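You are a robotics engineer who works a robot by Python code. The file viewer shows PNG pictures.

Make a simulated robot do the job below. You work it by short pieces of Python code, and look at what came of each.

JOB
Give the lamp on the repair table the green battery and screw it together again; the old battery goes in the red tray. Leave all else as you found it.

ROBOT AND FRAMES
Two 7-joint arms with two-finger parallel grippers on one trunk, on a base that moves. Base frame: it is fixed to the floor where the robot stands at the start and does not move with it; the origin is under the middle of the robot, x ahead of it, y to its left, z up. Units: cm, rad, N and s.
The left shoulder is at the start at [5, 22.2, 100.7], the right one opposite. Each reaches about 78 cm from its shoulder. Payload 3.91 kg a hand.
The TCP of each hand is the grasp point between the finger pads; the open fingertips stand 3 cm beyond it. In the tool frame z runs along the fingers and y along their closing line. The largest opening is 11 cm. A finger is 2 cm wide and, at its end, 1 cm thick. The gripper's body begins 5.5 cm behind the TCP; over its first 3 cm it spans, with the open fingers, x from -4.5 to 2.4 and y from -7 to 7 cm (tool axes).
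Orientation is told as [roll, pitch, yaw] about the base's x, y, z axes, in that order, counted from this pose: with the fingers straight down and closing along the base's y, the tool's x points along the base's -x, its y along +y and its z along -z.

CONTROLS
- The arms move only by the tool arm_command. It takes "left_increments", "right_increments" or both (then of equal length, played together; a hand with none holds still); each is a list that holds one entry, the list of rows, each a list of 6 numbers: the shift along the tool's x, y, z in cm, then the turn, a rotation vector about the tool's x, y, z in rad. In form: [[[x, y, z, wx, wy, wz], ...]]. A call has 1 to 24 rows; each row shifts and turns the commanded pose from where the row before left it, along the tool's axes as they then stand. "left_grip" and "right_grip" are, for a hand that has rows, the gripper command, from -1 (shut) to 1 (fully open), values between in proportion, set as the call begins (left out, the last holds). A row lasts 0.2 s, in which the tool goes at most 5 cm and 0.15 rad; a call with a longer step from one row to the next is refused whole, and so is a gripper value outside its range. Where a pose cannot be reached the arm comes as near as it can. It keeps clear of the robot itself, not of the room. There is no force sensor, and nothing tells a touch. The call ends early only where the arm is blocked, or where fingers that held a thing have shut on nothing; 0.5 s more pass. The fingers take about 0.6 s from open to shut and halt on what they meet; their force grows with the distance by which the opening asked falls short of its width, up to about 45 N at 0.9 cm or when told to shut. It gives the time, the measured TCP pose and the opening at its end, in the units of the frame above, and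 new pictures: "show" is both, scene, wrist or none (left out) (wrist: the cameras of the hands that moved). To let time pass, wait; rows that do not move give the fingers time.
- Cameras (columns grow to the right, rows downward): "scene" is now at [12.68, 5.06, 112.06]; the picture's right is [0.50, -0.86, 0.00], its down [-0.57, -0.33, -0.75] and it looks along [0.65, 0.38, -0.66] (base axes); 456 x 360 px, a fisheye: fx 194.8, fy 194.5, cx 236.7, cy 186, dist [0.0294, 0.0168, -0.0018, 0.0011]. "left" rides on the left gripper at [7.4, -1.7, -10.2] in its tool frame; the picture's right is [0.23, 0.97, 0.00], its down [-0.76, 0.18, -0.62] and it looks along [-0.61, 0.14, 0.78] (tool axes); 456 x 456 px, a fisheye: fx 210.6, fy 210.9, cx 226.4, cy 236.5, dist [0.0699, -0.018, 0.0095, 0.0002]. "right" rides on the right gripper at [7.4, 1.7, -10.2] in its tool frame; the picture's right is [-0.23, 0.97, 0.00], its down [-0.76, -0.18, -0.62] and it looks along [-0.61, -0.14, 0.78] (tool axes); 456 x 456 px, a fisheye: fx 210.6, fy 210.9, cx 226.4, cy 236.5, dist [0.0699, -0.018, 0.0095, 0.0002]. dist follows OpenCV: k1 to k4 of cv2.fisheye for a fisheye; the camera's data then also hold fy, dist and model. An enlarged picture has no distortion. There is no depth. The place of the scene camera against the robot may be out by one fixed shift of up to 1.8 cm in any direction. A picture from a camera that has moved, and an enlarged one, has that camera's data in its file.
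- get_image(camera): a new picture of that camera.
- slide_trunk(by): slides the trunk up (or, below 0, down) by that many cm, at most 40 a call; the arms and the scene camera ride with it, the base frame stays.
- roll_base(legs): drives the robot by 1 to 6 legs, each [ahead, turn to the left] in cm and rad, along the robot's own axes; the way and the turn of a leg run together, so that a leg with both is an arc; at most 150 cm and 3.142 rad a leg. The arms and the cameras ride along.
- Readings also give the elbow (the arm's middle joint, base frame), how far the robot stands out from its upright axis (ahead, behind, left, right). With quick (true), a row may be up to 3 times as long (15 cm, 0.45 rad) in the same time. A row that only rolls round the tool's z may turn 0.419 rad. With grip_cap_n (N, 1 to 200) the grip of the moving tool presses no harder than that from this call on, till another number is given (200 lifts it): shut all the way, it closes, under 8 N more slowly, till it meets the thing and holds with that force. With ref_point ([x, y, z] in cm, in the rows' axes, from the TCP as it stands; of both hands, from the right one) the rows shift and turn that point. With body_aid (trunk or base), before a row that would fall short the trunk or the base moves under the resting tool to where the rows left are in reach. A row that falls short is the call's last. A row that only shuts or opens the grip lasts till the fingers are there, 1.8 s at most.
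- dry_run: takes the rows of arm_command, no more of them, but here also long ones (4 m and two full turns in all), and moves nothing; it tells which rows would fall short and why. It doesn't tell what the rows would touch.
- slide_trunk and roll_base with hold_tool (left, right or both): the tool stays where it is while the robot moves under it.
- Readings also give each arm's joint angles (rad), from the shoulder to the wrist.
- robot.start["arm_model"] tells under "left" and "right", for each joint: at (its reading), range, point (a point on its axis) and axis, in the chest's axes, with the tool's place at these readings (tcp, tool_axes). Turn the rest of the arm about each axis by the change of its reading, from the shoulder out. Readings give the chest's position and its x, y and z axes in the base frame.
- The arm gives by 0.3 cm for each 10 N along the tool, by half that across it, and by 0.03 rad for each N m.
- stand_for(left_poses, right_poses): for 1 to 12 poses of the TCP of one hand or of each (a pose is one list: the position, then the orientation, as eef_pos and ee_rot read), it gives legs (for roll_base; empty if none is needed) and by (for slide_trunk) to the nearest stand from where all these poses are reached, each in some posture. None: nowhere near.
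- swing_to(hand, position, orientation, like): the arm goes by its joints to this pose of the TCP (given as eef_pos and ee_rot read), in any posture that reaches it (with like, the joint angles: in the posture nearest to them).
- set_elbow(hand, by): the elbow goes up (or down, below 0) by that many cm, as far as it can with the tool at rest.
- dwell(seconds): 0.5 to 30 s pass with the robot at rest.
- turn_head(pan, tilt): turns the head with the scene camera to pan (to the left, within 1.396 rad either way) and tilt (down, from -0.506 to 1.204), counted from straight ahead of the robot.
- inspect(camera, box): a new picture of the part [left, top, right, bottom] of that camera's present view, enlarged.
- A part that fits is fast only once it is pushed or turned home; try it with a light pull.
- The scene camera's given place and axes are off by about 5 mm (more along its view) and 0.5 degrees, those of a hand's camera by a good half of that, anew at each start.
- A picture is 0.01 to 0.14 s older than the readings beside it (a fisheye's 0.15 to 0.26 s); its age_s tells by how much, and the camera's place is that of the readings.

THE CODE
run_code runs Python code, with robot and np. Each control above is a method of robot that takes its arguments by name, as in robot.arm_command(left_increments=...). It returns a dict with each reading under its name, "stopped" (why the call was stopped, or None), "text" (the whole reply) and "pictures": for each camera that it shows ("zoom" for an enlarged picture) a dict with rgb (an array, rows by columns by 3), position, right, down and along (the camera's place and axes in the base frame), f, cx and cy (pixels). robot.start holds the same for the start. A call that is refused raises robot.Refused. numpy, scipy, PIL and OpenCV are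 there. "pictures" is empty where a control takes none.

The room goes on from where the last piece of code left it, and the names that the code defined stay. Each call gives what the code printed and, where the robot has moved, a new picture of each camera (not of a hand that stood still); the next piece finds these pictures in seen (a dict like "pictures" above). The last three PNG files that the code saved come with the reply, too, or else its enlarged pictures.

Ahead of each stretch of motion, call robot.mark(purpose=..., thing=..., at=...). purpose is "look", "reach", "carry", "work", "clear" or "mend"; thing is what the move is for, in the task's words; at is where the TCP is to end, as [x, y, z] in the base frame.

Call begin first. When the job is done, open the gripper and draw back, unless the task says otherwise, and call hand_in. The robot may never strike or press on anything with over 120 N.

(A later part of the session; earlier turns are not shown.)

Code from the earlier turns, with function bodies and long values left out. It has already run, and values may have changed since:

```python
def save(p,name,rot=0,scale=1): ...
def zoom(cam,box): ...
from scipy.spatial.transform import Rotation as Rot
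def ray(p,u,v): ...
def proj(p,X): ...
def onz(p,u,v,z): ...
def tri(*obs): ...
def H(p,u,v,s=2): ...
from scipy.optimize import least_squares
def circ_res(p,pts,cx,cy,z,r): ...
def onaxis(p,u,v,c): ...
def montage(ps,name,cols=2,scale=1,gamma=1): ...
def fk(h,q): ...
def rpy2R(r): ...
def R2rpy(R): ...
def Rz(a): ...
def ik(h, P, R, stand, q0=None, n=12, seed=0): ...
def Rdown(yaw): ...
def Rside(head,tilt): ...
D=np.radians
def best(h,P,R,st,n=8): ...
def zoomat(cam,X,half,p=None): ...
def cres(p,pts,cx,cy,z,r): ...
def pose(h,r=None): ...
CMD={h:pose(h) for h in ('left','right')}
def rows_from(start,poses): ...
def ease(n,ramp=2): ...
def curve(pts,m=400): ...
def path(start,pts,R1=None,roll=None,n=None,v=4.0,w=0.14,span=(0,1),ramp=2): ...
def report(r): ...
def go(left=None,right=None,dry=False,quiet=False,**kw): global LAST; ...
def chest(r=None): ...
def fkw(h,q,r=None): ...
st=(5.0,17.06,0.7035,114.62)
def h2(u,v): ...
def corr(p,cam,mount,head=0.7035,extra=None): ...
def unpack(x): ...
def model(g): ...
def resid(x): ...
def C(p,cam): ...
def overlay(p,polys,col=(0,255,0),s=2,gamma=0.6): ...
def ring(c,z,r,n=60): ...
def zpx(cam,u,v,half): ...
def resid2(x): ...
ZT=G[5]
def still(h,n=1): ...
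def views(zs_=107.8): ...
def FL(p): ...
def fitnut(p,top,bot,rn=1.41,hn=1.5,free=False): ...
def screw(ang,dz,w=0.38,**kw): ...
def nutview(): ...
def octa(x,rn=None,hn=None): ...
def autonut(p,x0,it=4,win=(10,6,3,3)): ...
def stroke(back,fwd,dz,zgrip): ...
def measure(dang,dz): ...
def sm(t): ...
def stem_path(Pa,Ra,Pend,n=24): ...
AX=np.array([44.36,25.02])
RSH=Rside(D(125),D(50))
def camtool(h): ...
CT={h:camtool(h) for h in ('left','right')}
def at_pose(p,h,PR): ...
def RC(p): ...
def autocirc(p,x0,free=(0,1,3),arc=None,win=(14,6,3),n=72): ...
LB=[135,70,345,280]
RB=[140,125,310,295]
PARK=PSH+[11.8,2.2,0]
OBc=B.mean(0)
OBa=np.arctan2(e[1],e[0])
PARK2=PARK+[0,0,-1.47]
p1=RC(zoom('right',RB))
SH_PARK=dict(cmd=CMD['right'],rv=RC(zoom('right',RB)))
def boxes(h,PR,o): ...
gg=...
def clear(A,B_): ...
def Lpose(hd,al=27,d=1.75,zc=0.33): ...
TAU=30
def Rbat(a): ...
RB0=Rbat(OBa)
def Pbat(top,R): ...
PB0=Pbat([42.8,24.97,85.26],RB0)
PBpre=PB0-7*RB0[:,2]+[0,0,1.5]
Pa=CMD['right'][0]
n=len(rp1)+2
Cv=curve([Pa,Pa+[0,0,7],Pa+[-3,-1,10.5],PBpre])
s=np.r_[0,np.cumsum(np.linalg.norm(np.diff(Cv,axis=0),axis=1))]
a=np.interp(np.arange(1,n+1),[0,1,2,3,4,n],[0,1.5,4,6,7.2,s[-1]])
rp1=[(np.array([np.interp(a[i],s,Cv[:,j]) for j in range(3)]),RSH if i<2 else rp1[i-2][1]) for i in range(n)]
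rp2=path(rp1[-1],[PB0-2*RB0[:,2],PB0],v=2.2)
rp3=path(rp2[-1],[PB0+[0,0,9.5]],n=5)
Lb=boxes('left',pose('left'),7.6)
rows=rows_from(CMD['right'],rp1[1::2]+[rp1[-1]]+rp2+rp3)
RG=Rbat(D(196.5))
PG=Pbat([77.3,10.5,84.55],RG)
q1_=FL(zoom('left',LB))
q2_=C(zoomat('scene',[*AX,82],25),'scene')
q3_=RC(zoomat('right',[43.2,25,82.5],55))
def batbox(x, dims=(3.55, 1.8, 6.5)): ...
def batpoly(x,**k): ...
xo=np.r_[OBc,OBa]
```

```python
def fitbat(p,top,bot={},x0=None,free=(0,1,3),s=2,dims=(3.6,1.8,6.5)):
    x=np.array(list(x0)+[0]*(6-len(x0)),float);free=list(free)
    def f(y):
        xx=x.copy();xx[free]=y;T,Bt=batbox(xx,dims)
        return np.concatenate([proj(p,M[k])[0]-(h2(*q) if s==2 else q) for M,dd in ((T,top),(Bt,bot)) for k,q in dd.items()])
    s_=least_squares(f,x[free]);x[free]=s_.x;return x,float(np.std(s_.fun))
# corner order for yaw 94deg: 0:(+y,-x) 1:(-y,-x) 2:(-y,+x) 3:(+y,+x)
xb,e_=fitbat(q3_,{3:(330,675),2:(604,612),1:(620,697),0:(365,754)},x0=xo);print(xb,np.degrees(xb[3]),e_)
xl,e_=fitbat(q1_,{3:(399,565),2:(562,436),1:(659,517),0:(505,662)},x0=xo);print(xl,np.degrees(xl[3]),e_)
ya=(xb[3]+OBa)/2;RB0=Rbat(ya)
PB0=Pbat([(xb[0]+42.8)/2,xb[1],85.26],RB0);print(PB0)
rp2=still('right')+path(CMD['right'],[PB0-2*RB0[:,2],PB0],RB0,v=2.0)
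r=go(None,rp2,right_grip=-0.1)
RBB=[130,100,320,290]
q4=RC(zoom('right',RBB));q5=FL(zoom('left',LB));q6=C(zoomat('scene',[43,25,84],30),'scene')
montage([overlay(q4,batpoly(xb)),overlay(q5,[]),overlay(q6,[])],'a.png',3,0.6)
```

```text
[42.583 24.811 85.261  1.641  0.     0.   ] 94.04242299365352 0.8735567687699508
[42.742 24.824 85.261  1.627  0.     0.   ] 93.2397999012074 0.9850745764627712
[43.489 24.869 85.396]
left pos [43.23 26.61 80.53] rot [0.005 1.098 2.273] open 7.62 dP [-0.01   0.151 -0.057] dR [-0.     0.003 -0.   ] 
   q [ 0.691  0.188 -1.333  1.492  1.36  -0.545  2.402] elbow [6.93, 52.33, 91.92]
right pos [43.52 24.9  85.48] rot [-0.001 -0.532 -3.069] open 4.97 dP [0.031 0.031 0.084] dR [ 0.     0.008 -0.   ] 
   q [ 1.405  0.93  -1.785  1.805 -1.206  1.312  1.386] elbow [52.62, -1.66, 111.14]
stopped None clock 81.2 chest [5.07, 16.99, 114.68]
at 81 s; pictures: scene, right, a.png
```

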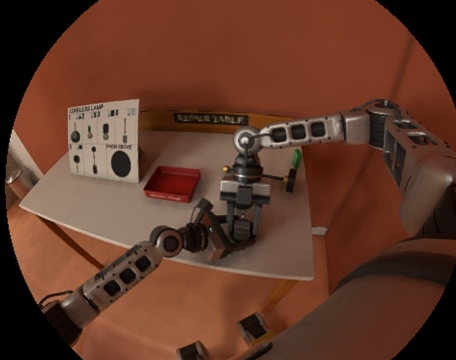

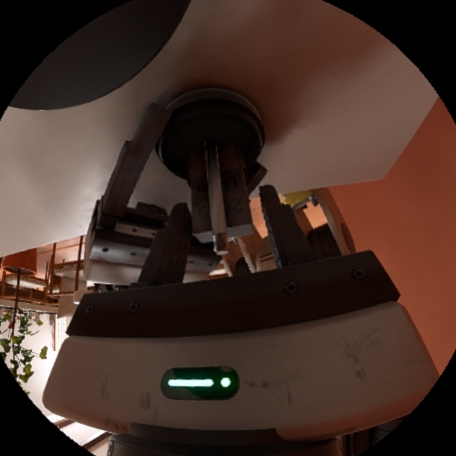

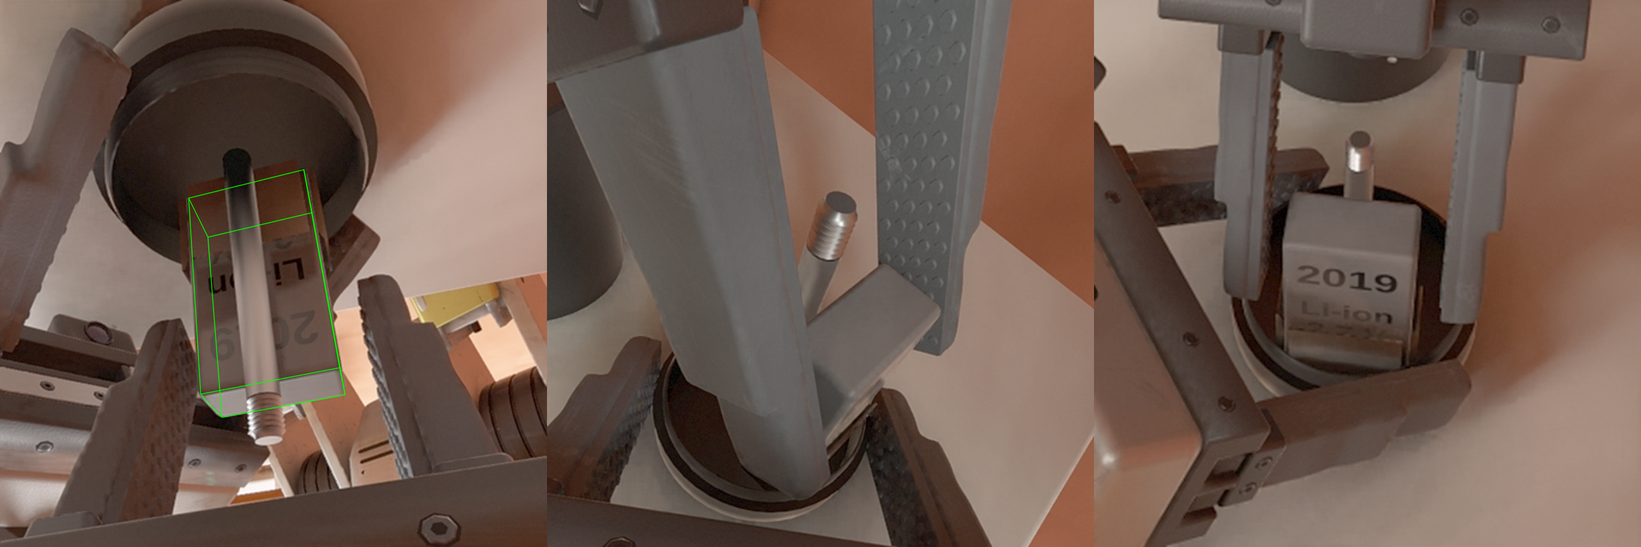

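```python
BAT_OPEN=q4
r=go(None,still('right'),right_grip=-1,grip_cap_n=45)
RBZ=[165,125,285,255]
BAT_IN=dict(cmd=CMD['right'],rv=RC(zoom('right',RBZ)),lv=FL(zoom('left',LB)),sv=zoom('scene',[218,198,268,248]))
robot.mark(purpose='work',thing='pull the old battery out',at=[float(x) for x in PB0+[0,0,3.8]])
r=go(None,path(CMD['right'],[PB0+[0,0,3.8]],n=7))
BAT_OUT=dict(cmd=CMD['right'],rv=RC(zoom('right',RBZ)),lv=FL(zoom('left',LB)),sv=zoom('scene',[218,198,268,248]),lz=FL(zoom('left',[205,170,295,260])))
montage([BAT_IN[k] for k in ('rv','lv','sv')]+[BAT_OUT[k] for k in ('rv','lv','sv')],'a.png',3,1.15,0.55)
```

```text
left pos [43.23 26.6  80.53] rot [0.004 1.099 2.275] open 7.62 dP [-0.01   0.141 -0.057] dR [-0.001  0.002  0.003] 
   q [ 0.691  0.188 -1.333  1.494  1.358 -0.545  2.403] elbow [6.93, 52.33, 91.92]
right pos [43.51 24.93 85.48] rot [-0.005 -0.527 -3.067] open 3.64 dP [0.021 0.061 0.084] dR [ 0.004  0.004 -0.   ] 
   q [ 1.405  0.932 -1.785  1.806 -1.208  1.309  1.388] elbow [52.59, -1.88, 111.22]
stopped None clock 82.2 chest [5.07, 16.99, 114.67]
left pos [43.23 26.6  80.53] rot [0.004 1.099 2.275] open 7.62 dP [-0.01   0.141 -0.057] dR [-0.001  0.002  0.003] 
   q [ 0.691  0.188 -1.333  1.494  1.358 -0.545  2.403] elbow [6.93, 52.33, 91.92]
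right pos [43.58 24.9  89.3 ] rot [-0.004 -0.527 -3.066] open 3.64 dP [0.091 0.031 0.104] dR [0.003 0.004 0.001] 
   q [ 1.471  0.962 -1.744  1.857 -1.162  1.382  1.431] elbow [52.56, -2.48, 112.48]
stopped None clock 83.9 chest [5.07, 16.99, 114.67]
at 84 s; pictures: scene, right, a.png
```

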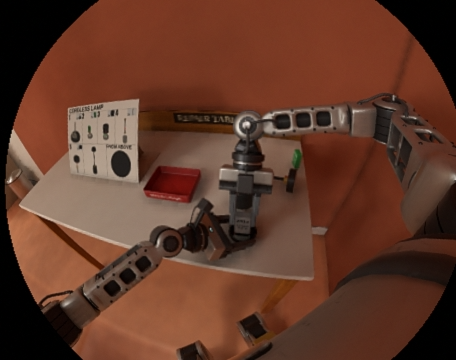

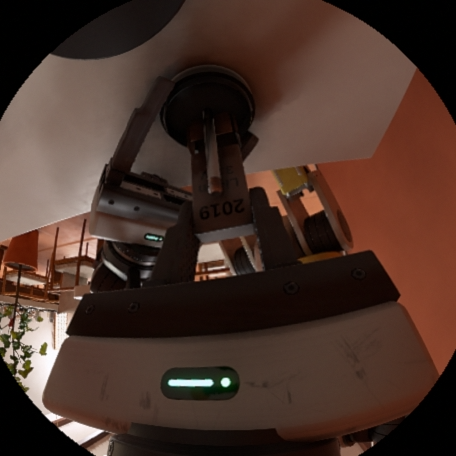

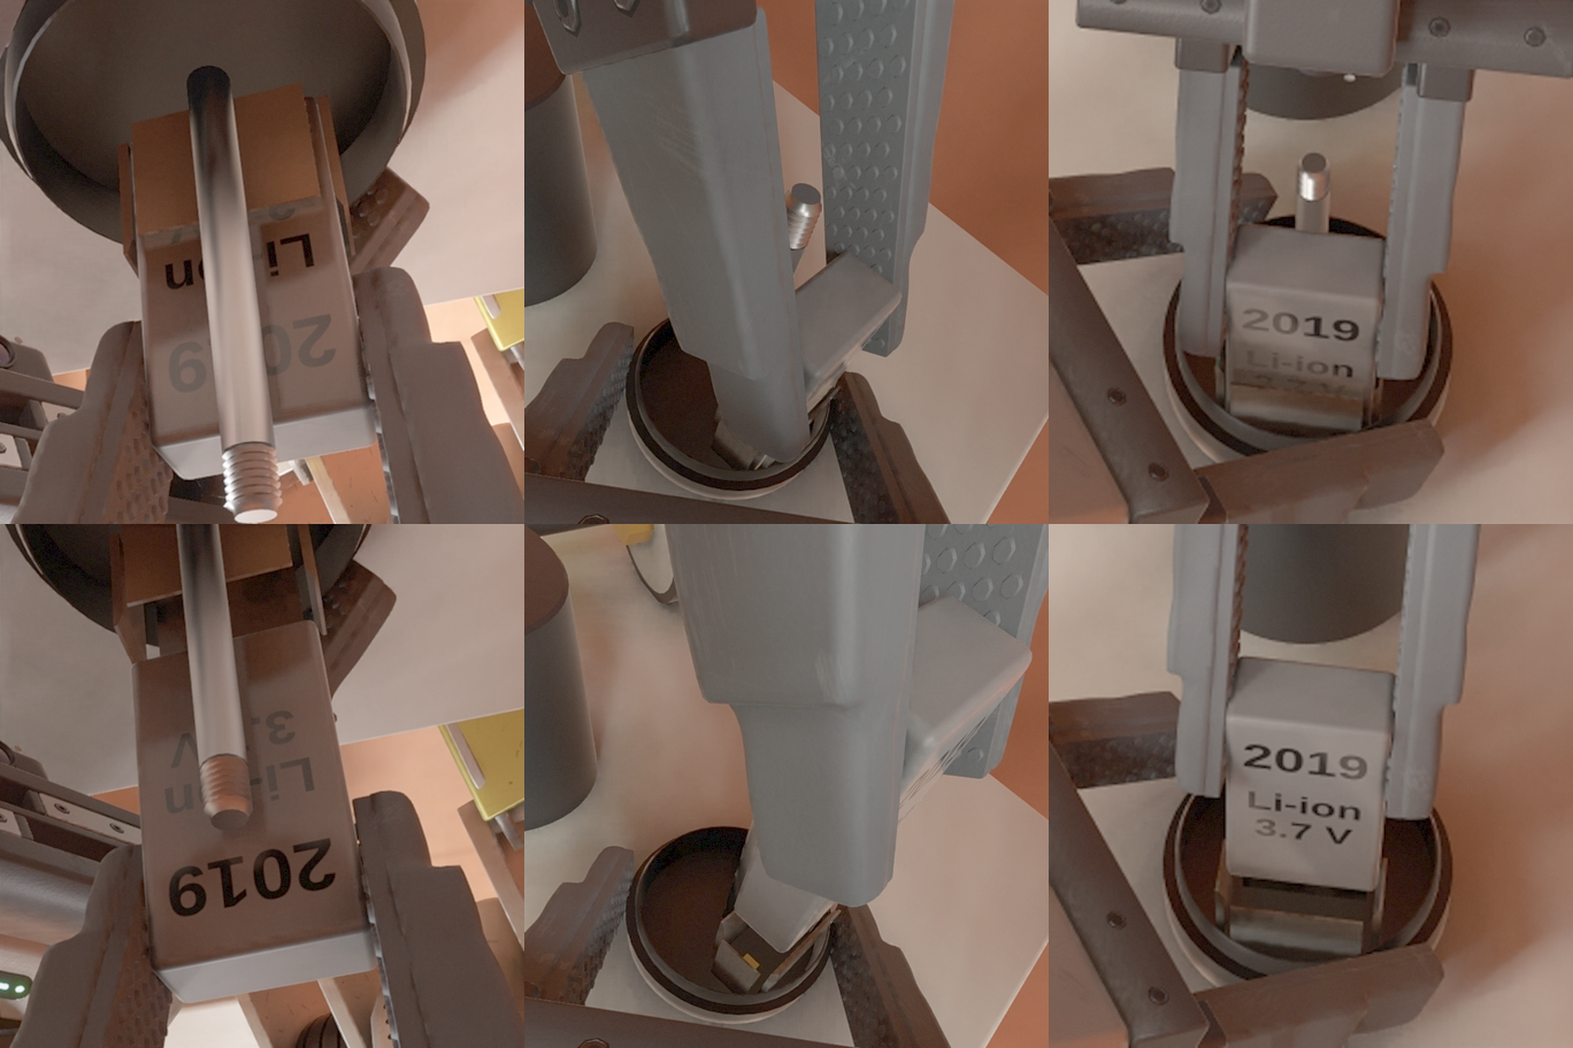

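```python
t1=C(zoomat('scene',[58,50.5,80],42),'scene')
TRC=np.array([57.8,50.6]);
rim=np.array([[*(TRC+(Rz(0.04)@[a*6.5,b*8,0])[:2]),81.2] for a,b in [(-1,-1),(1,-1),(1,1),(-1,1),(-1,-1)]])
save(overlay(t1,[rim]),'a.png')
# battery in the tool frame
T_,B_=batbox(np.r_[42.69,24.81,85.26,ya],dims=(3.6,1.8,6.5));BT=(np.r_[T_,B_]-PB0)@RB0
RT=Rside(D(80),D(43));w_=BT@RT.T
PT=np.r_[TRC-w_.mean(0)[:2],78.42-w_[:,2].min()];print(PT,'tip z',PT[2]+(RT@[-1,0,3])[2])
Pa=CMD['right'][0]
def batb(PR): return [(PR[0]+PR[1]@BT.mean(0),PR[1]@RB0.T@Rz(ya),np.array([1.8,.9,3.25]))]
I3=np.eye(3)
ROD=(np.r_[AX,83],I3,np.array([.4,.4,4.1]));SHELL=(np.array([56.3,27.2,81.3]),I3,np.array([3.8,3.8,3.25]));HEAD=(np.array([64.1,12.7,82]),Rz(D(80)),np.array([1.6,4,4]))
def blend(start,pts,R1,ts,ss,r0=0,n=None,w=0.145):
    P0,Ra=start;rv=Rot.from_matrix(Ra.T@R1).as_rotvec();Cv=curve([P0]+[np.array(p,float) for p in pts]);s=np.r_[0,np.cumsum(np.linalg.norm(np.diff(Cv,axis=0),axis=1))]
    return None
rp=path(CMD['right'],[Pa+[0,0,4.5],Pa+[0,0,8],[54,29,97],PT+[0,-3,9],PT],RT,v=2.6,w=0.148,span=(0.2,0.93))
print(len(rp))
for p in rp: print(np.round(p[0],1),clear(Lb,boxes('right',p,3.6)+batb(p)),clear([ROD,SHELL],boxes('right',p,3.6)+batb(p)),np.round((p[0]+BT@p[1].T)[:,2].min(),1))
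d=go(None,rp,dry=True)
```

```text
[57.258 47.529 81.571] tip z 78.79319238423653
19
[43.5 24.9 90. ] (2.3, 2, 7) (0.4, 0, 7) 83.4
[43.5 24.9 91.7] (2.4, 4, 3) (0.4, 0, 7) 85.1
[43.5 24.9 94.2] (1.8, 4, 3) (0.6, 0, 7) 87.6
[44.1 25.1 96.4] (2.3, 4, 3) (2.7, 0, 7) 89.8
[46.4 26.  97. ] (3.4, 4, 3) (3.2, 0, 7) 90.2
[48.7 26.9 97.1] (4.6, 4, 3) (4.7, 0, 7) 90.1
[50.9 28.1 96.9] (6.0, 4, 3) (5.5, 1, 7) 89.9
[52.6 29.8 96.4] (7.4, 4, 3) (4.9, 1, 7) 89.4
[53.9 31.8 95.7] (8.9, 4, 3) (4.5, 1, 7) 88.8
[54.9 34.  94.9] (10.1, 0, 3) (5.6, 1, 7) 88.2
[55.5 36.2 94. ] (9.8, 4, 0) (6.5, 1, 2) 87.6
[56.  38.5 93. ] (9.7, 4, 0) (7.5, 1, 2) 87.0
[56.4 40.6 91.7] (9.6, 4, 0) (9.1, 1, 2) 86.2
[56.7 42.4 90.1] (9.0, 4, 0) (8.9, 1, 0) 85.1
[57.  44.1 88.2] (8.4, 4, 0) (8.1, 1, 1) 83.9
[57.1 45.5 86.1] (8.3, 0, 0) (7.0, 1, 1) 82.4
[57.2 46.6 83.9] (7.0, 0, 0) (5.6, 1, 1) 80.8
[57.3 47.3 82.4] (6.8, 0, 0) (5.2, 1, 1) 79.2
[57.3 47.5 81.6] (6.8, 0, 0) (5.1, 1, 1) 78.4
19 rows: every row is in reach
at 84 s; pictures: scene, a.png
```

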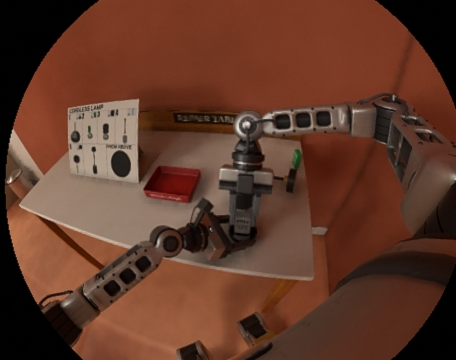

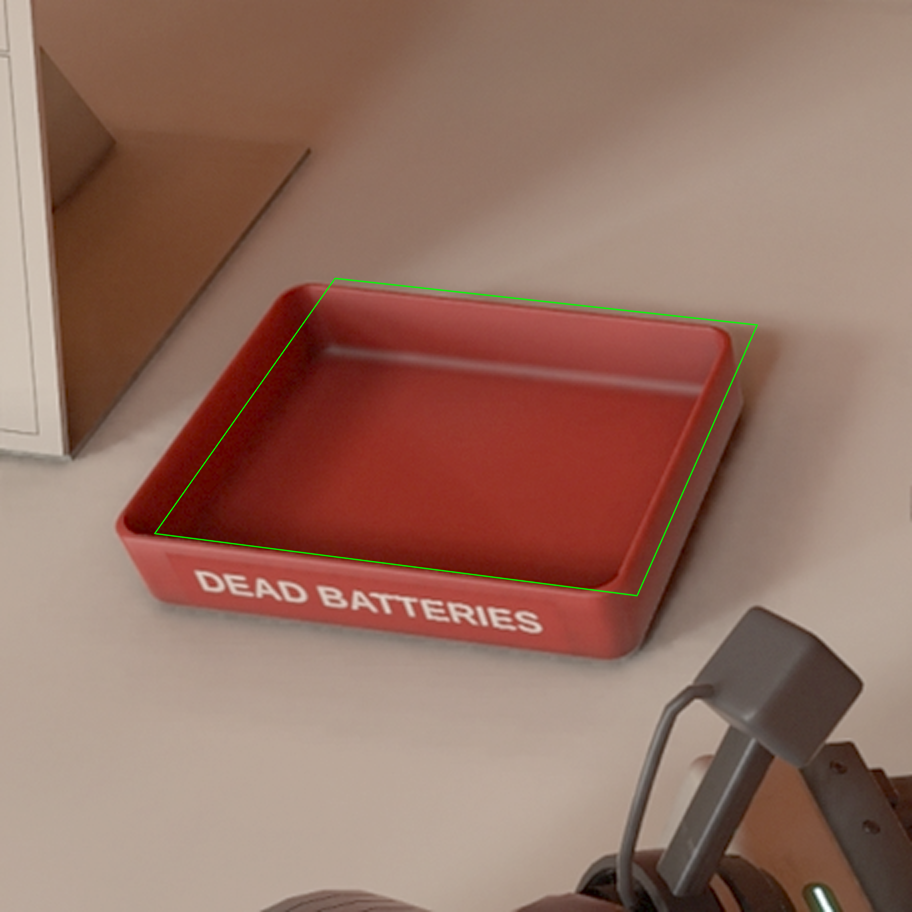

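```python
PT=PT+[0,1.3,0]
rp=path(CMD['right'],[Pa+[0,0,4.5],Pa+[0,0,8],[54,29,97],PT+[0,-3,9],PT+[0,0,0.4]],RT,v=2.6,w=0.148,span=(0.2,0.93))+[(PT,RT)]
robot.mark(purpose='carry',thing='old battery',at=[float(x) for x in PT])
r=go(None,rp)
u1=RC(zoom('right',RBZ));u2=zoomat('scene',[58,51,80],30);u3=FL(zoom('left',[200,175,290,265]));u4=zoom('scene',[225,213,261,249])
montage([u1,u2,u3,u4],'a.png',2,1.4,0.55)
```

```text
left pos [43.23 26.61 80.53] rot [0.004 1.098 2.271] open 7.62 dP [-0.01   0.151 -0.057] dR [ 0.     0.002 -0.001] 
   q [ 0.691  0.188 -1.333  1.494  1.36  -0.545  2.403] elbow [6.93, 52.33, 91.92]
right pos [57.36 48.98 81.6 ] rot [-0.007  0.821 -1.751] open 3.64 dP [0.102 0.151 0.029] dR [ 0.002  0.005 -0.001] 
   q [ 1.243  0.548 -1.728  1.288 -1.972  0.372  0.272] elbow [51.14, 8.83, 105.77]
stopped None clock 88.2 chest [5.08, 16.99, 114.66]
at 88 s; pictures: scene, right, a.png
```

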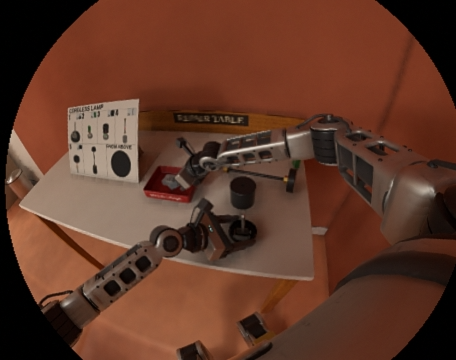

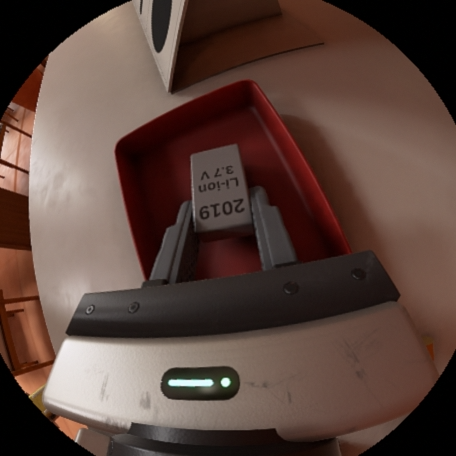

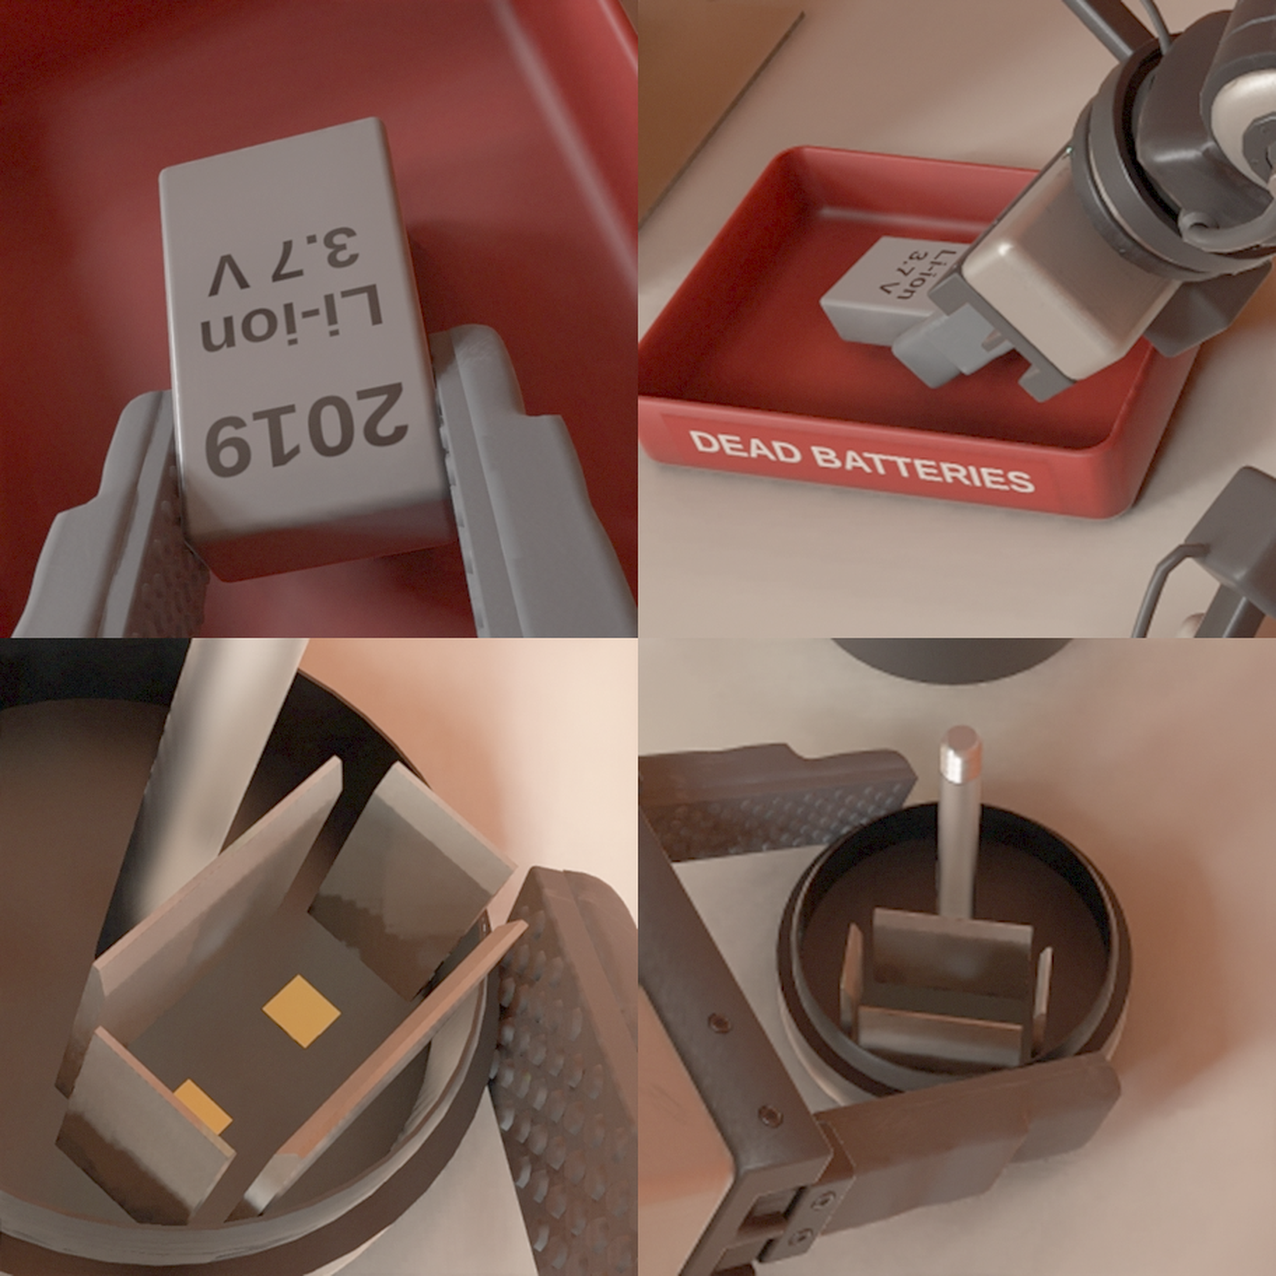

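```python
OLD_HAND=u1
robot.mark(purpose='clear',thing='old battery',at=[float(x) for x in PT])
r=go(None,still('right'),right_grip=0.1,quiet=True)
RG=Rbat(D(196.5));PG=Pbat([77.3,10.5,84.55],RG);PGpre=PG-5.5*RG[:,2]+[0,0,0.5]
Pa=CMD['right'][0]
rp=path(CMD['right'],[Pa+[0,-3,9],[68,30,96],PGpre-3*RG[:,2],PGpre],RG,v=4.2,w=0.148,span=(0.08,0.92))
print(len(rp),min(clear(Lb,boxes('right',p,6)) for p in rp),min(clear([ROD,SHELL,HEAD],boxes('right',p,6)) for p in rp))
d=go(None,rp+[(PG,RG)],dry=True);assert 'every row' in d['text']
robot.mark(purpose='reach',thing='green battery',at=[float(x) for x in PG])
r=go(None,rp)
xg=np.array([77.3,10.5,84.55,D(196.5)])
w1=RC(zoomat('right',[77.3,10.5,82],45));save(overlay(w1,batpoly(xg)),'a.png')
w2=zoomat('scene',[58,51,80],30);montage([w2],'b.png',1,1,0.6)
```

```text
14 (7.5, 0, 0) (4.1, 2, 3)
15 rows: every row is in reach
left pos [43.23 26.61 80.53] rot [0.004 1.098 2.271] open 7.62 dP [-0.01   0.151 -0.057] dR [ 0.     0.002 -0.001] 
   q [ 0.691  0.188 -1.333  1.494  1.358 -0.545  2.403] elbow [6.93, 52.33, 91.92]
right pos [76.27 13.79 89.92] rot [-0.007 -0.515 -1.285] open 6.03 dP [-0.022 -0.114 -0.029] dR [ 0.007  0.008 -0.006] 
   q [ 1.597  0.723 -2.009  0.862 -1.714  1.545 -0.99 ] elbow [52.93, 4.53, 114.14]
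stopped None clock 92.2 chest [5.06, 16.99, 114.66]
at 92 s; pictures: scene, right, a.png, b.png
```

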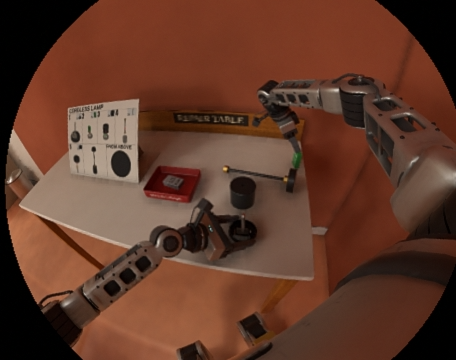

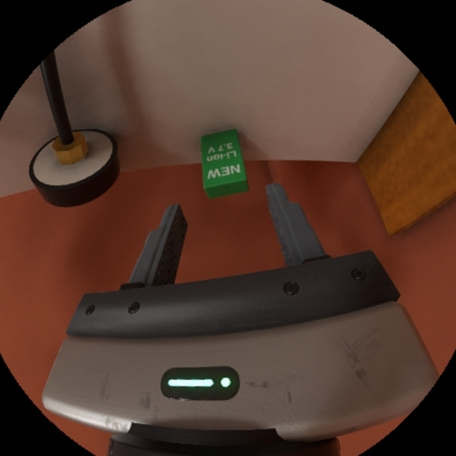

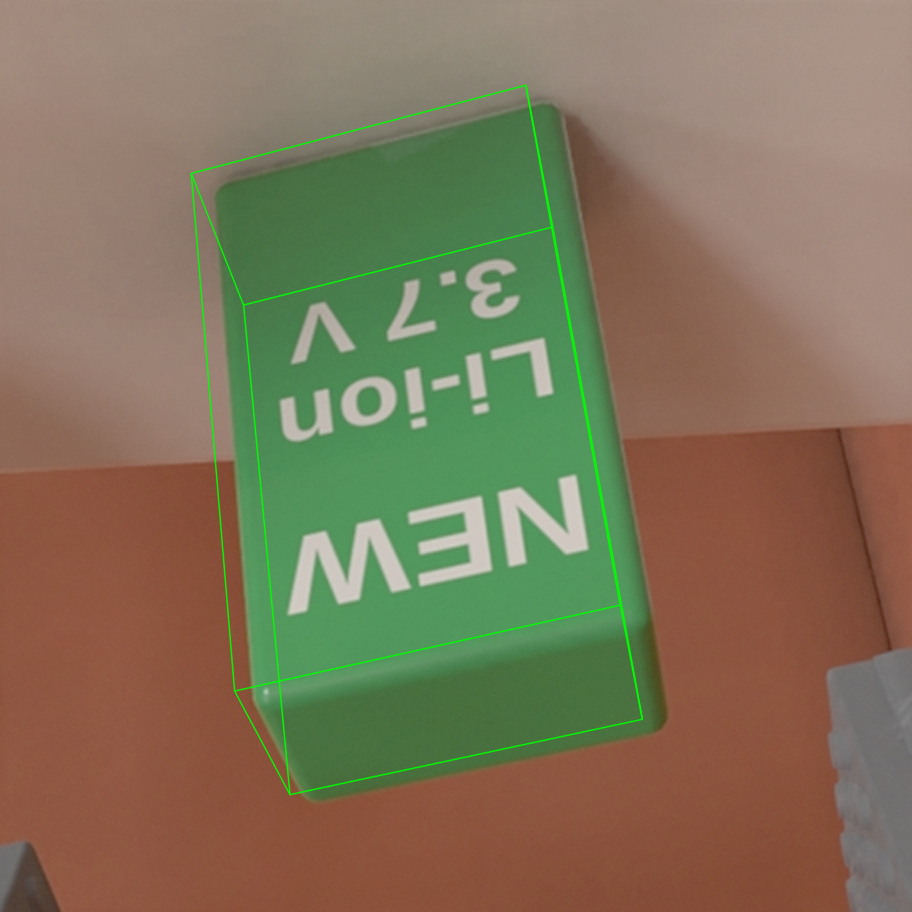

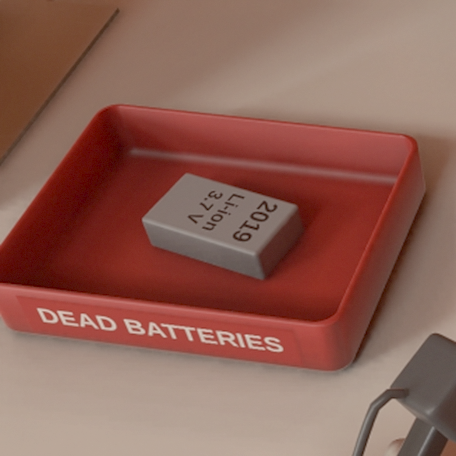

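```python
def s14(u,v): return ((u+.5)/1.4-.5,(v+.5)/1.4-.5)
oh=at_pose(OLD_HAND,'right',(PB0,RB0))
xold,e_=fitbat(oh,{3:s14(183,541),2:s14(447,494),0:s14(221,584),1:s14(456,541)},{3:s14(158,169),2:s14(382,116)},x0=xb[:4],free=range(6),s=1);print('old in hand',xold,e_,'offset',xold[:3]-PB0,xold[3]-ya)
xg2,e_=fitbat(w1,{3:(254,703),2:(650,620),1:(669,728),0:(309,804)},{3:(213,186),2:(558,99)},x0=xg,free=range(6));print('green',xg2,np.degrees(xg2[3]),e_)
xg3,e_=fitbat(w1,{3:(254,703),2:(650,620),1:(669,728),0:(309,804)},{3:(213,186),2:(558,99)},x0=xg,free=(0,1,3));print('green',xg3,np.degrees(xg3[3]),e_)
RG=Rbat(xg3[3]);off=(np.r_[xb[:2],85.26]-PB0)@RB0;off[1]=0
PG=xg3[:3]-RG@off;print(PG)
r=go(None,path(CMD['right'],[PG-2*RG[:,2],PG],RG,v=2.0))
w3=RC(zoom('right',RBZ))
montage([overlay(at_pose(w3,'right',(PB0,RB0)),batpoly(xold,dims=(3.6,1.8,6.5))),overlay(oh,batpoly(xold,dims=(3.6,1.8,6.5)))],'a.png',2,0.9)
```

```text
old in hand [42.533 24.765 85.277  1.634 -0.004 -0.016] 0.5749241584392458 offset [-0.956 -0.104 -0.119] -0.009182734355570155
green [77.511 10.503 84.701  3.428 -0.005 -0.009] 196.40608542080903 0.9774883101044917
green [77.557 10.322 84.55   3.418  0.     0.   ] 195.8478818345196 1.5956487522170484
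[77.309 11.196 84.686]
left pos [43.23 26.61 80.53] rot [0.004 1.098 2.271] open 7.62 dP [-0.01   0.151 -0.057] dR [ 0.     0.002 -0.001] 
   q [ 0.691  0.188 -1.333  1.494  1.358 -0.545  2.403] elbow [6.93, 52.33, 91.92]
right pos [77.3  11.11 84.64] rot [ 0.002 -0.516 -1.3  ] open 6.03 dP [-0.009 -0.086 -0.046] dR [ 0.008  0.    -0.005] 
   q [ 1.475  0.721 -2.009  0.759 -1.716  1.422 -1.019] elbow [52.98, 4.19, 111.37]
stopped None clock 93.6 chest [5.07, 16.98, 114.66]
at 94 s; pictures: scene, right, a.png
```

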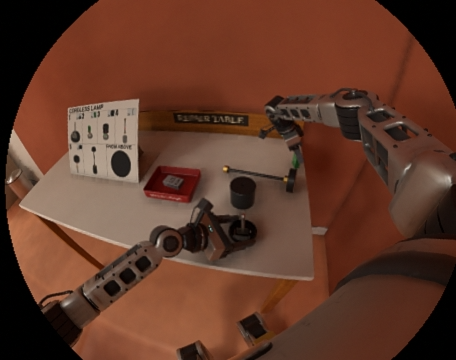

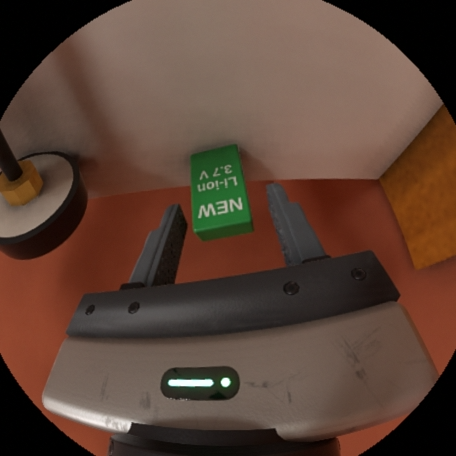

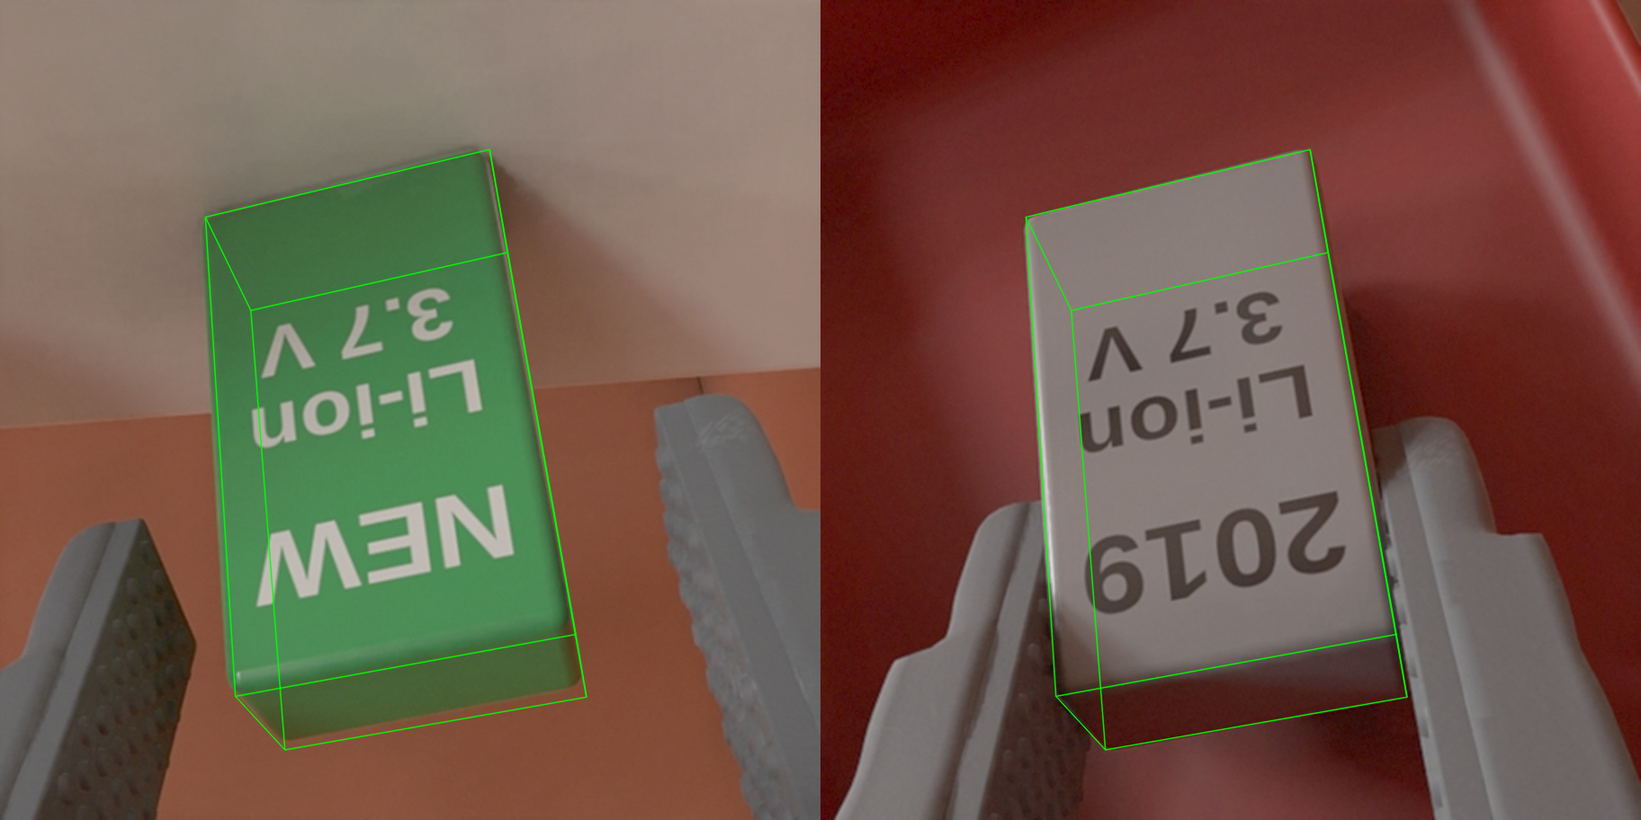

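```python
r=go(None,still('right'),right_grip=-1,grip_cap_n=45)
assert 3.3<r['right_opening']<3.9
GREEN_HAND=RC(zoom('right',RBZ))
Pa=CMD['right'][0];PO=PB0+[0,0,3.8]
rp=path(CMD['right'],[Pa+[0,0,7],Pa+[-6,3,13],PB0+[4,-1,12.5],PB0+[-0.25,0,12],PB0+[-0.2,0,7],PO],RB0,v=3.4,w=0.148,span=(0.08,0.8))
print(len(rp),[clear(Lb,boxes('right',p,3.6)+batb(p))[0] for p in rp],[clear([ROD,SHELL,HEAD],boxes('right',p,3.6)+batb(p))[0] for p in rp])
print(np.array([p[0]-PB0 for p in rp[-7:]]))
```

```text
left pos [43.23 26.61 80.53] rot [0.004 1.098 2.271] open 7.62 dP [-0.01   0.151 -0.057] dR [ 0.     0.002 -0.001] 
   q [ 0.691  0.188 -1.333  1.492  1.358 -0.545  2.403] elbow [6.93, 52.33, 91.92]
right pos [77.33 11.19 84.72] rot [-0.001 -0.518 -1.296] open 3.64 dP [ 0.021 -0.006  0.034] dR [ 0.005  0.002 -0.002] 
   q [ 1.473  0.712 -2.007  0.745 -1.714  1.426 -1.028] elbow [52.95, 4.75, 111.55]
stopped None clock 94.6 chest [5.05, 16.99, 114.66]
19 [26.3, 27.0, 27.7, 28.1, 27.7, 25.4, 22.9, 20.5, 18.1, 15.9, 13.9, 11.7, 8.9, 6.2, 3.7, 1.8, 2.1, 2.4, 1.7] [3.8, 5.6, 5.8, 5.4, 4.3, 4.0, 4.6, 4.9, 5.2, 5.5, 6.8, 6.6, 5.7, 4.2, 3.8, 1.7, 0.5, 0.4, 0.4]
[[ 7.29  -2.407 12.418]
 [ 4.412 -1.327 12.378]
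 [ 1.49  -0.409 12.182]
 [-0.211 -0.004  9.943]
 [-0.158  0.     6.87 ]
 [-0.06   0.     4.823]
 [ 0.     0.     3.8  ]]
at 95 s; pictures: scene, right, 258_zoom.png
```

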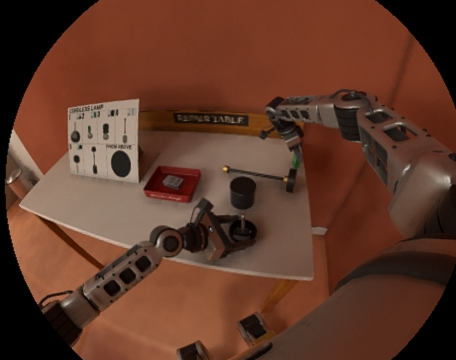

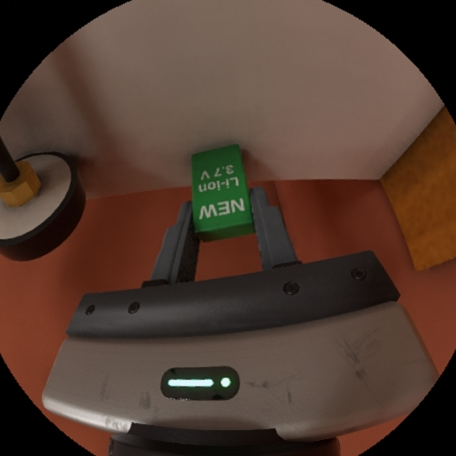

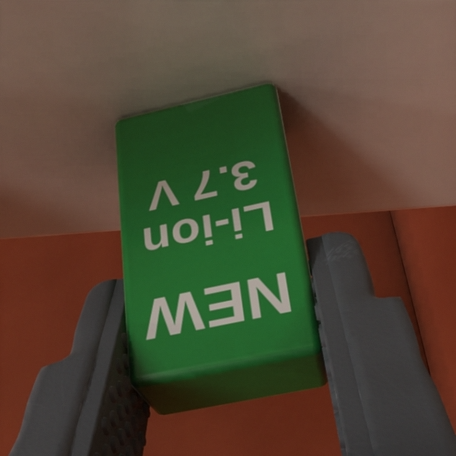

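```python
rpa=path(CMD['right'],[Pa+[0,0,7],Pa+[-6,3,13],PB0+[4,-1,12.3],PB0+[-0.25,0,12],PB0+[-0.25,0,10.6]],RB0,v=3.4,w=0.148,span=(0.08,0.93))
rp=rpa+[(PB0+[x,0,z],RB0) for x,z in [(-.25,9.4),(-.22,7.9),(-.15,6.3),(-.07,4.9),(0,4.1),(0,3.8)]]
d=go(None,rp,dry=True);assert 'every row' in d['text']
robot.mark(purpose='carry',thing='green battery',at=[float(x) for x in PB0])
r=go(None,rp)
def batviews(): return dict(cmd=CMD['right'],rv=RC(zoom('right',RBZ)),lv=FL(zoom('left',LB)),sv=zoom('scene',[218,198,268,248]),lz=FL(zoom('left',[205,170,295,260])))
GO=batviews()
montage([BAT_OUT[k] for k in ('rv','lz','sv')]+[GO[k] for k in ('rv','lz','sv')],'a.png',3,1.15,0.55)
```

```text
23 rows: every row is in reach
left pos [43.23 26.61 80.53] rot [0.004 1.098 2.271] open 7.62 dP [-0.01   0.151 -0.057] dR [ 0.     0.002 -0.001] 
   q [ 0.691  0.188 -1.333  1.494  1.358 -0.545  2.403] elbow [6.84, 52.68, 92.06]
right pos [43.59 24.89 89.22] rot [-0.005 -0.525 -3.066] open 3.64 dP [0.101 0.021 0.024] dR [0.004 0.002 0.001] 
   q [ 1.644  0.932 -1.967  1.857 -1.077  1.286  1.382] elbow [52.81, -1.64, 115.41]
stopped None clock 99.5 chest [5.07, 16.99, 114.64]
at 100 s; pictures: scene, right, a.png
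```

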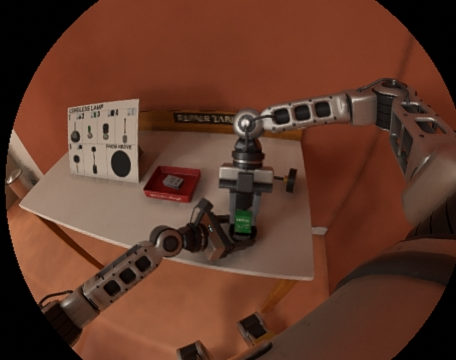

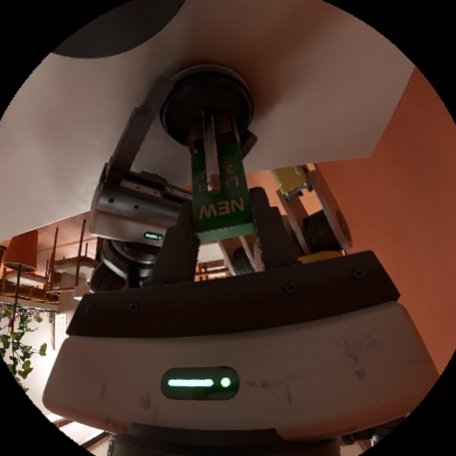

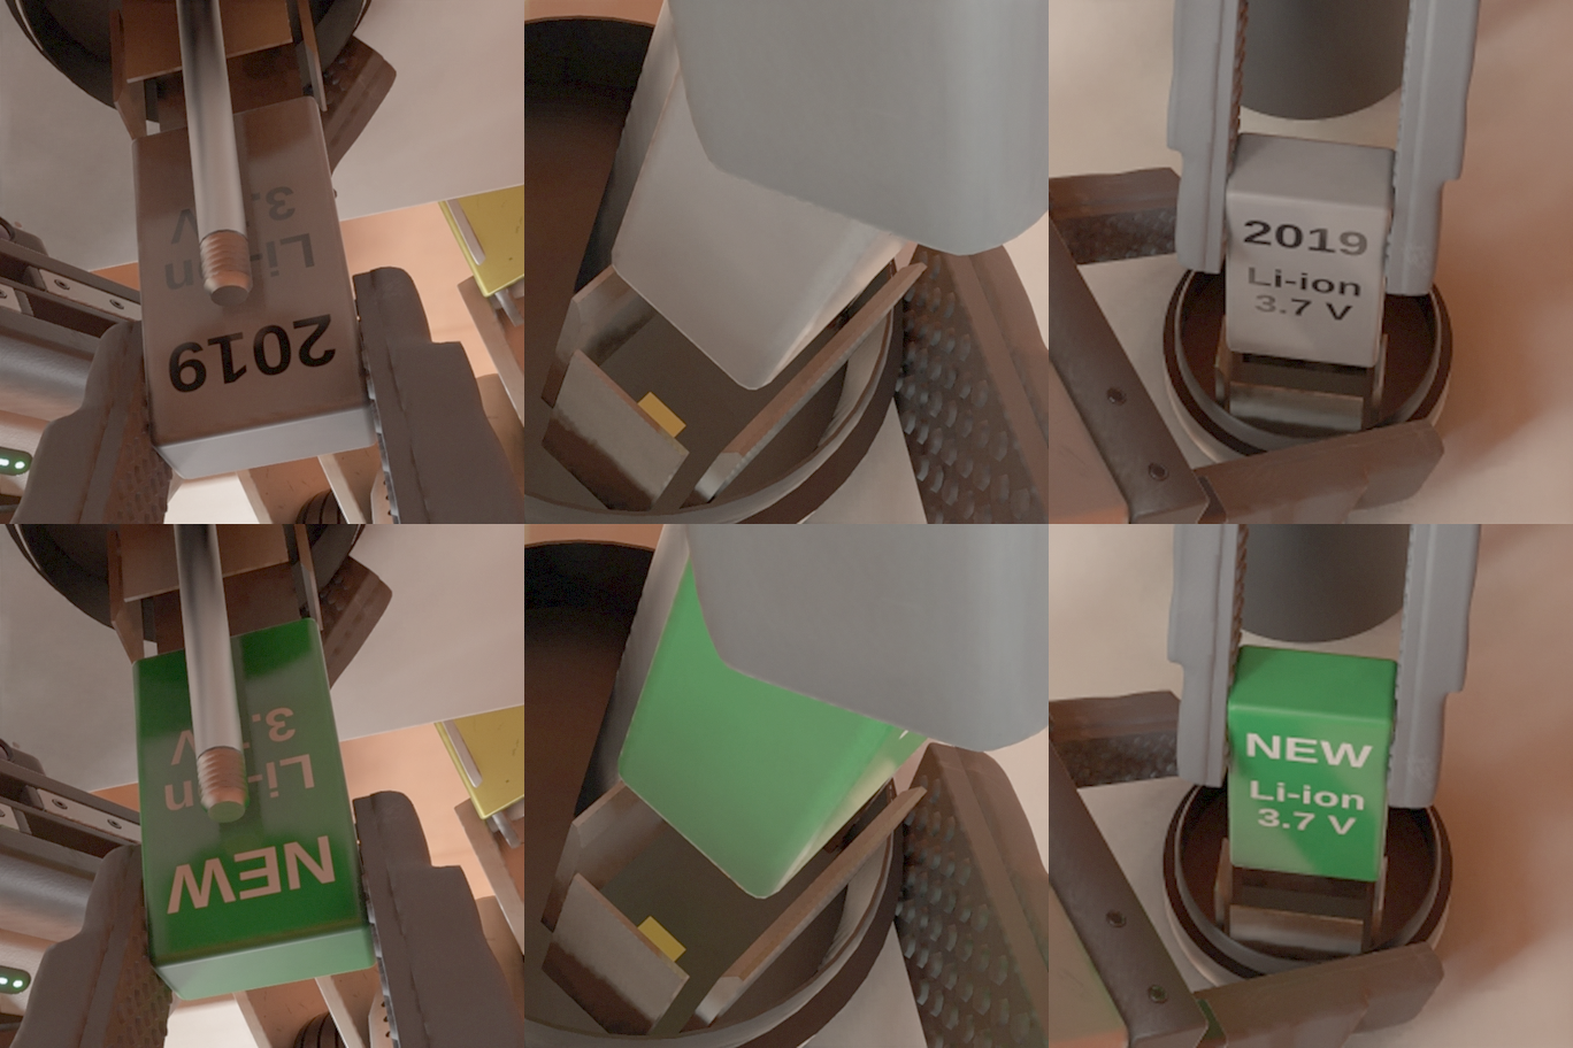

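```python
SCAM=C(u4,'scene')
def FS(p):
    q=dict(p)
    for k in ('position','right','down','along'): q[k]=SCAM[k]
    return q
def sN(u,v,s): return ((u+.5)/s-.5,(v+.5)/s-.5)
cl=[(93,963),(338,757),(279,1152),(526,921),(100,1026),(236,1153),(397,763),(517,866)]
cs=[(874,908),(1033,926),(859,1008),(1022,1026),(853,924),(842,990),(1051,948),(1044,1013)]
CP=np.array([tri((u3,*sN(a[0],a[1]-638,1.4)),(FS(u4),*sN(b[0]-638,b[1]-638,1.4)))[0] for a,b in zip(cl,cs)]);print(CP);print('clip centre',CP.mean(0))
def footfit(Vw,l3,l0,s0,s1):
    def f(x):
        T,Bt=batbox(np.r_[x,ya],dims=(3.5,1.7,6.45));r=[]
        for p,k,q in ((Vw['lz'],3,l3),(Vw['lz'],0,l0),(FS(Vw['sv']),0,s0),(FS(Vw['sv']),1,s1)):
            o,d=ray(p,*sN(*q,1.15));r+=list(np.cross(d,Bt[k]-o))
        return r
    return least_squares(f,[42.7,24.9,89]).x-[0,0,6.5]
fo=footfit(BAT_OUT,(612,263),(755,389),(1229,352),(1371,366));fg=footfit(GO,(619,252),(763,374),(1232,341),(1374,356));print('old',fo,'green',fg)
```

```text
[[43.725 26.733 81.602]
 [43.953 23.436 81.575]
 [41.559 26.575 81.314]
 [41.656 23.282 81.559]
 [43.265 27.078 81.6  ]
 [41.758 26.968 81.547]
 [43.563 22.987 81.531]
 [42.078 22.889 81.524]]
clip centre [42.695 24.993 81.531]
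old [41.582  7.904 81.315] green [41.704  7.772 81.451]
at 100 s; pictures: none, as the robot has not moved
```

```python
o1_,o2_=524.4,1048.8
fo=footfit(BAT_OUT,(612-o1_,263),(755-o1_,389),(1229-o2_,352),(1371-o2_,366));fg=footfit(GO,(619-o1_,252),(763-o1_,374),(1232-o2_,341),(1374-o2_,356));print('old',fo,'green',fg,'clip',CP.mean(0))
```

```text
old [42.636 24.937 82.669] green [42.681 24.917 82.979] clip [42.695 24.993 81.531]
at 100 s; pictures: none, as the robot has not moved
```

```python
PB1=PB0+[-0.01,0.05,0]
robot.mark(purpose='work',thing='push the green battery into the clip',at=[float(x) for x in PB1])
r=go(None,[(PB1+[0,0,z],RB0) for z in (3.3,2.8,2.4,2.0,1.5,1.0,0.6,0.25,0)])
GI=batviews()
montage([BAT_IN[k] for k in ('rv','lv','sv')]+[GI[k] for k in ('rv','lv','sv')],'a.png',3,1.15,0.55)
```

```text
left pos [43.23 26.61 80.53] rot [0.004 1.098 2.271] open 7.62 dP [-0.01   0.151 -0.057] dR [ 0.     0.002 -0.001] 
   q [ 0.691  0.19  -1.333  1.496  1.356 -0.545  2.405] elbow [6.84, 52.68, 92.06]
right pos [43.48 25.16 85.58] rot [-0.005 -0.525 -3.065] open 3.64 dP [0.001 0.241 0.184] dR [0.004 0.002 0.002] 
   q [ 1.581  0.894 -2.014  1.81  -1.107  1.208  1.342] elbow [52.88, -0.71, 114.02]
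stopped None clock 101.7 chest [5.07, 16.99, 114.62]
at 102 s; pictures: scene, right, a.png
```

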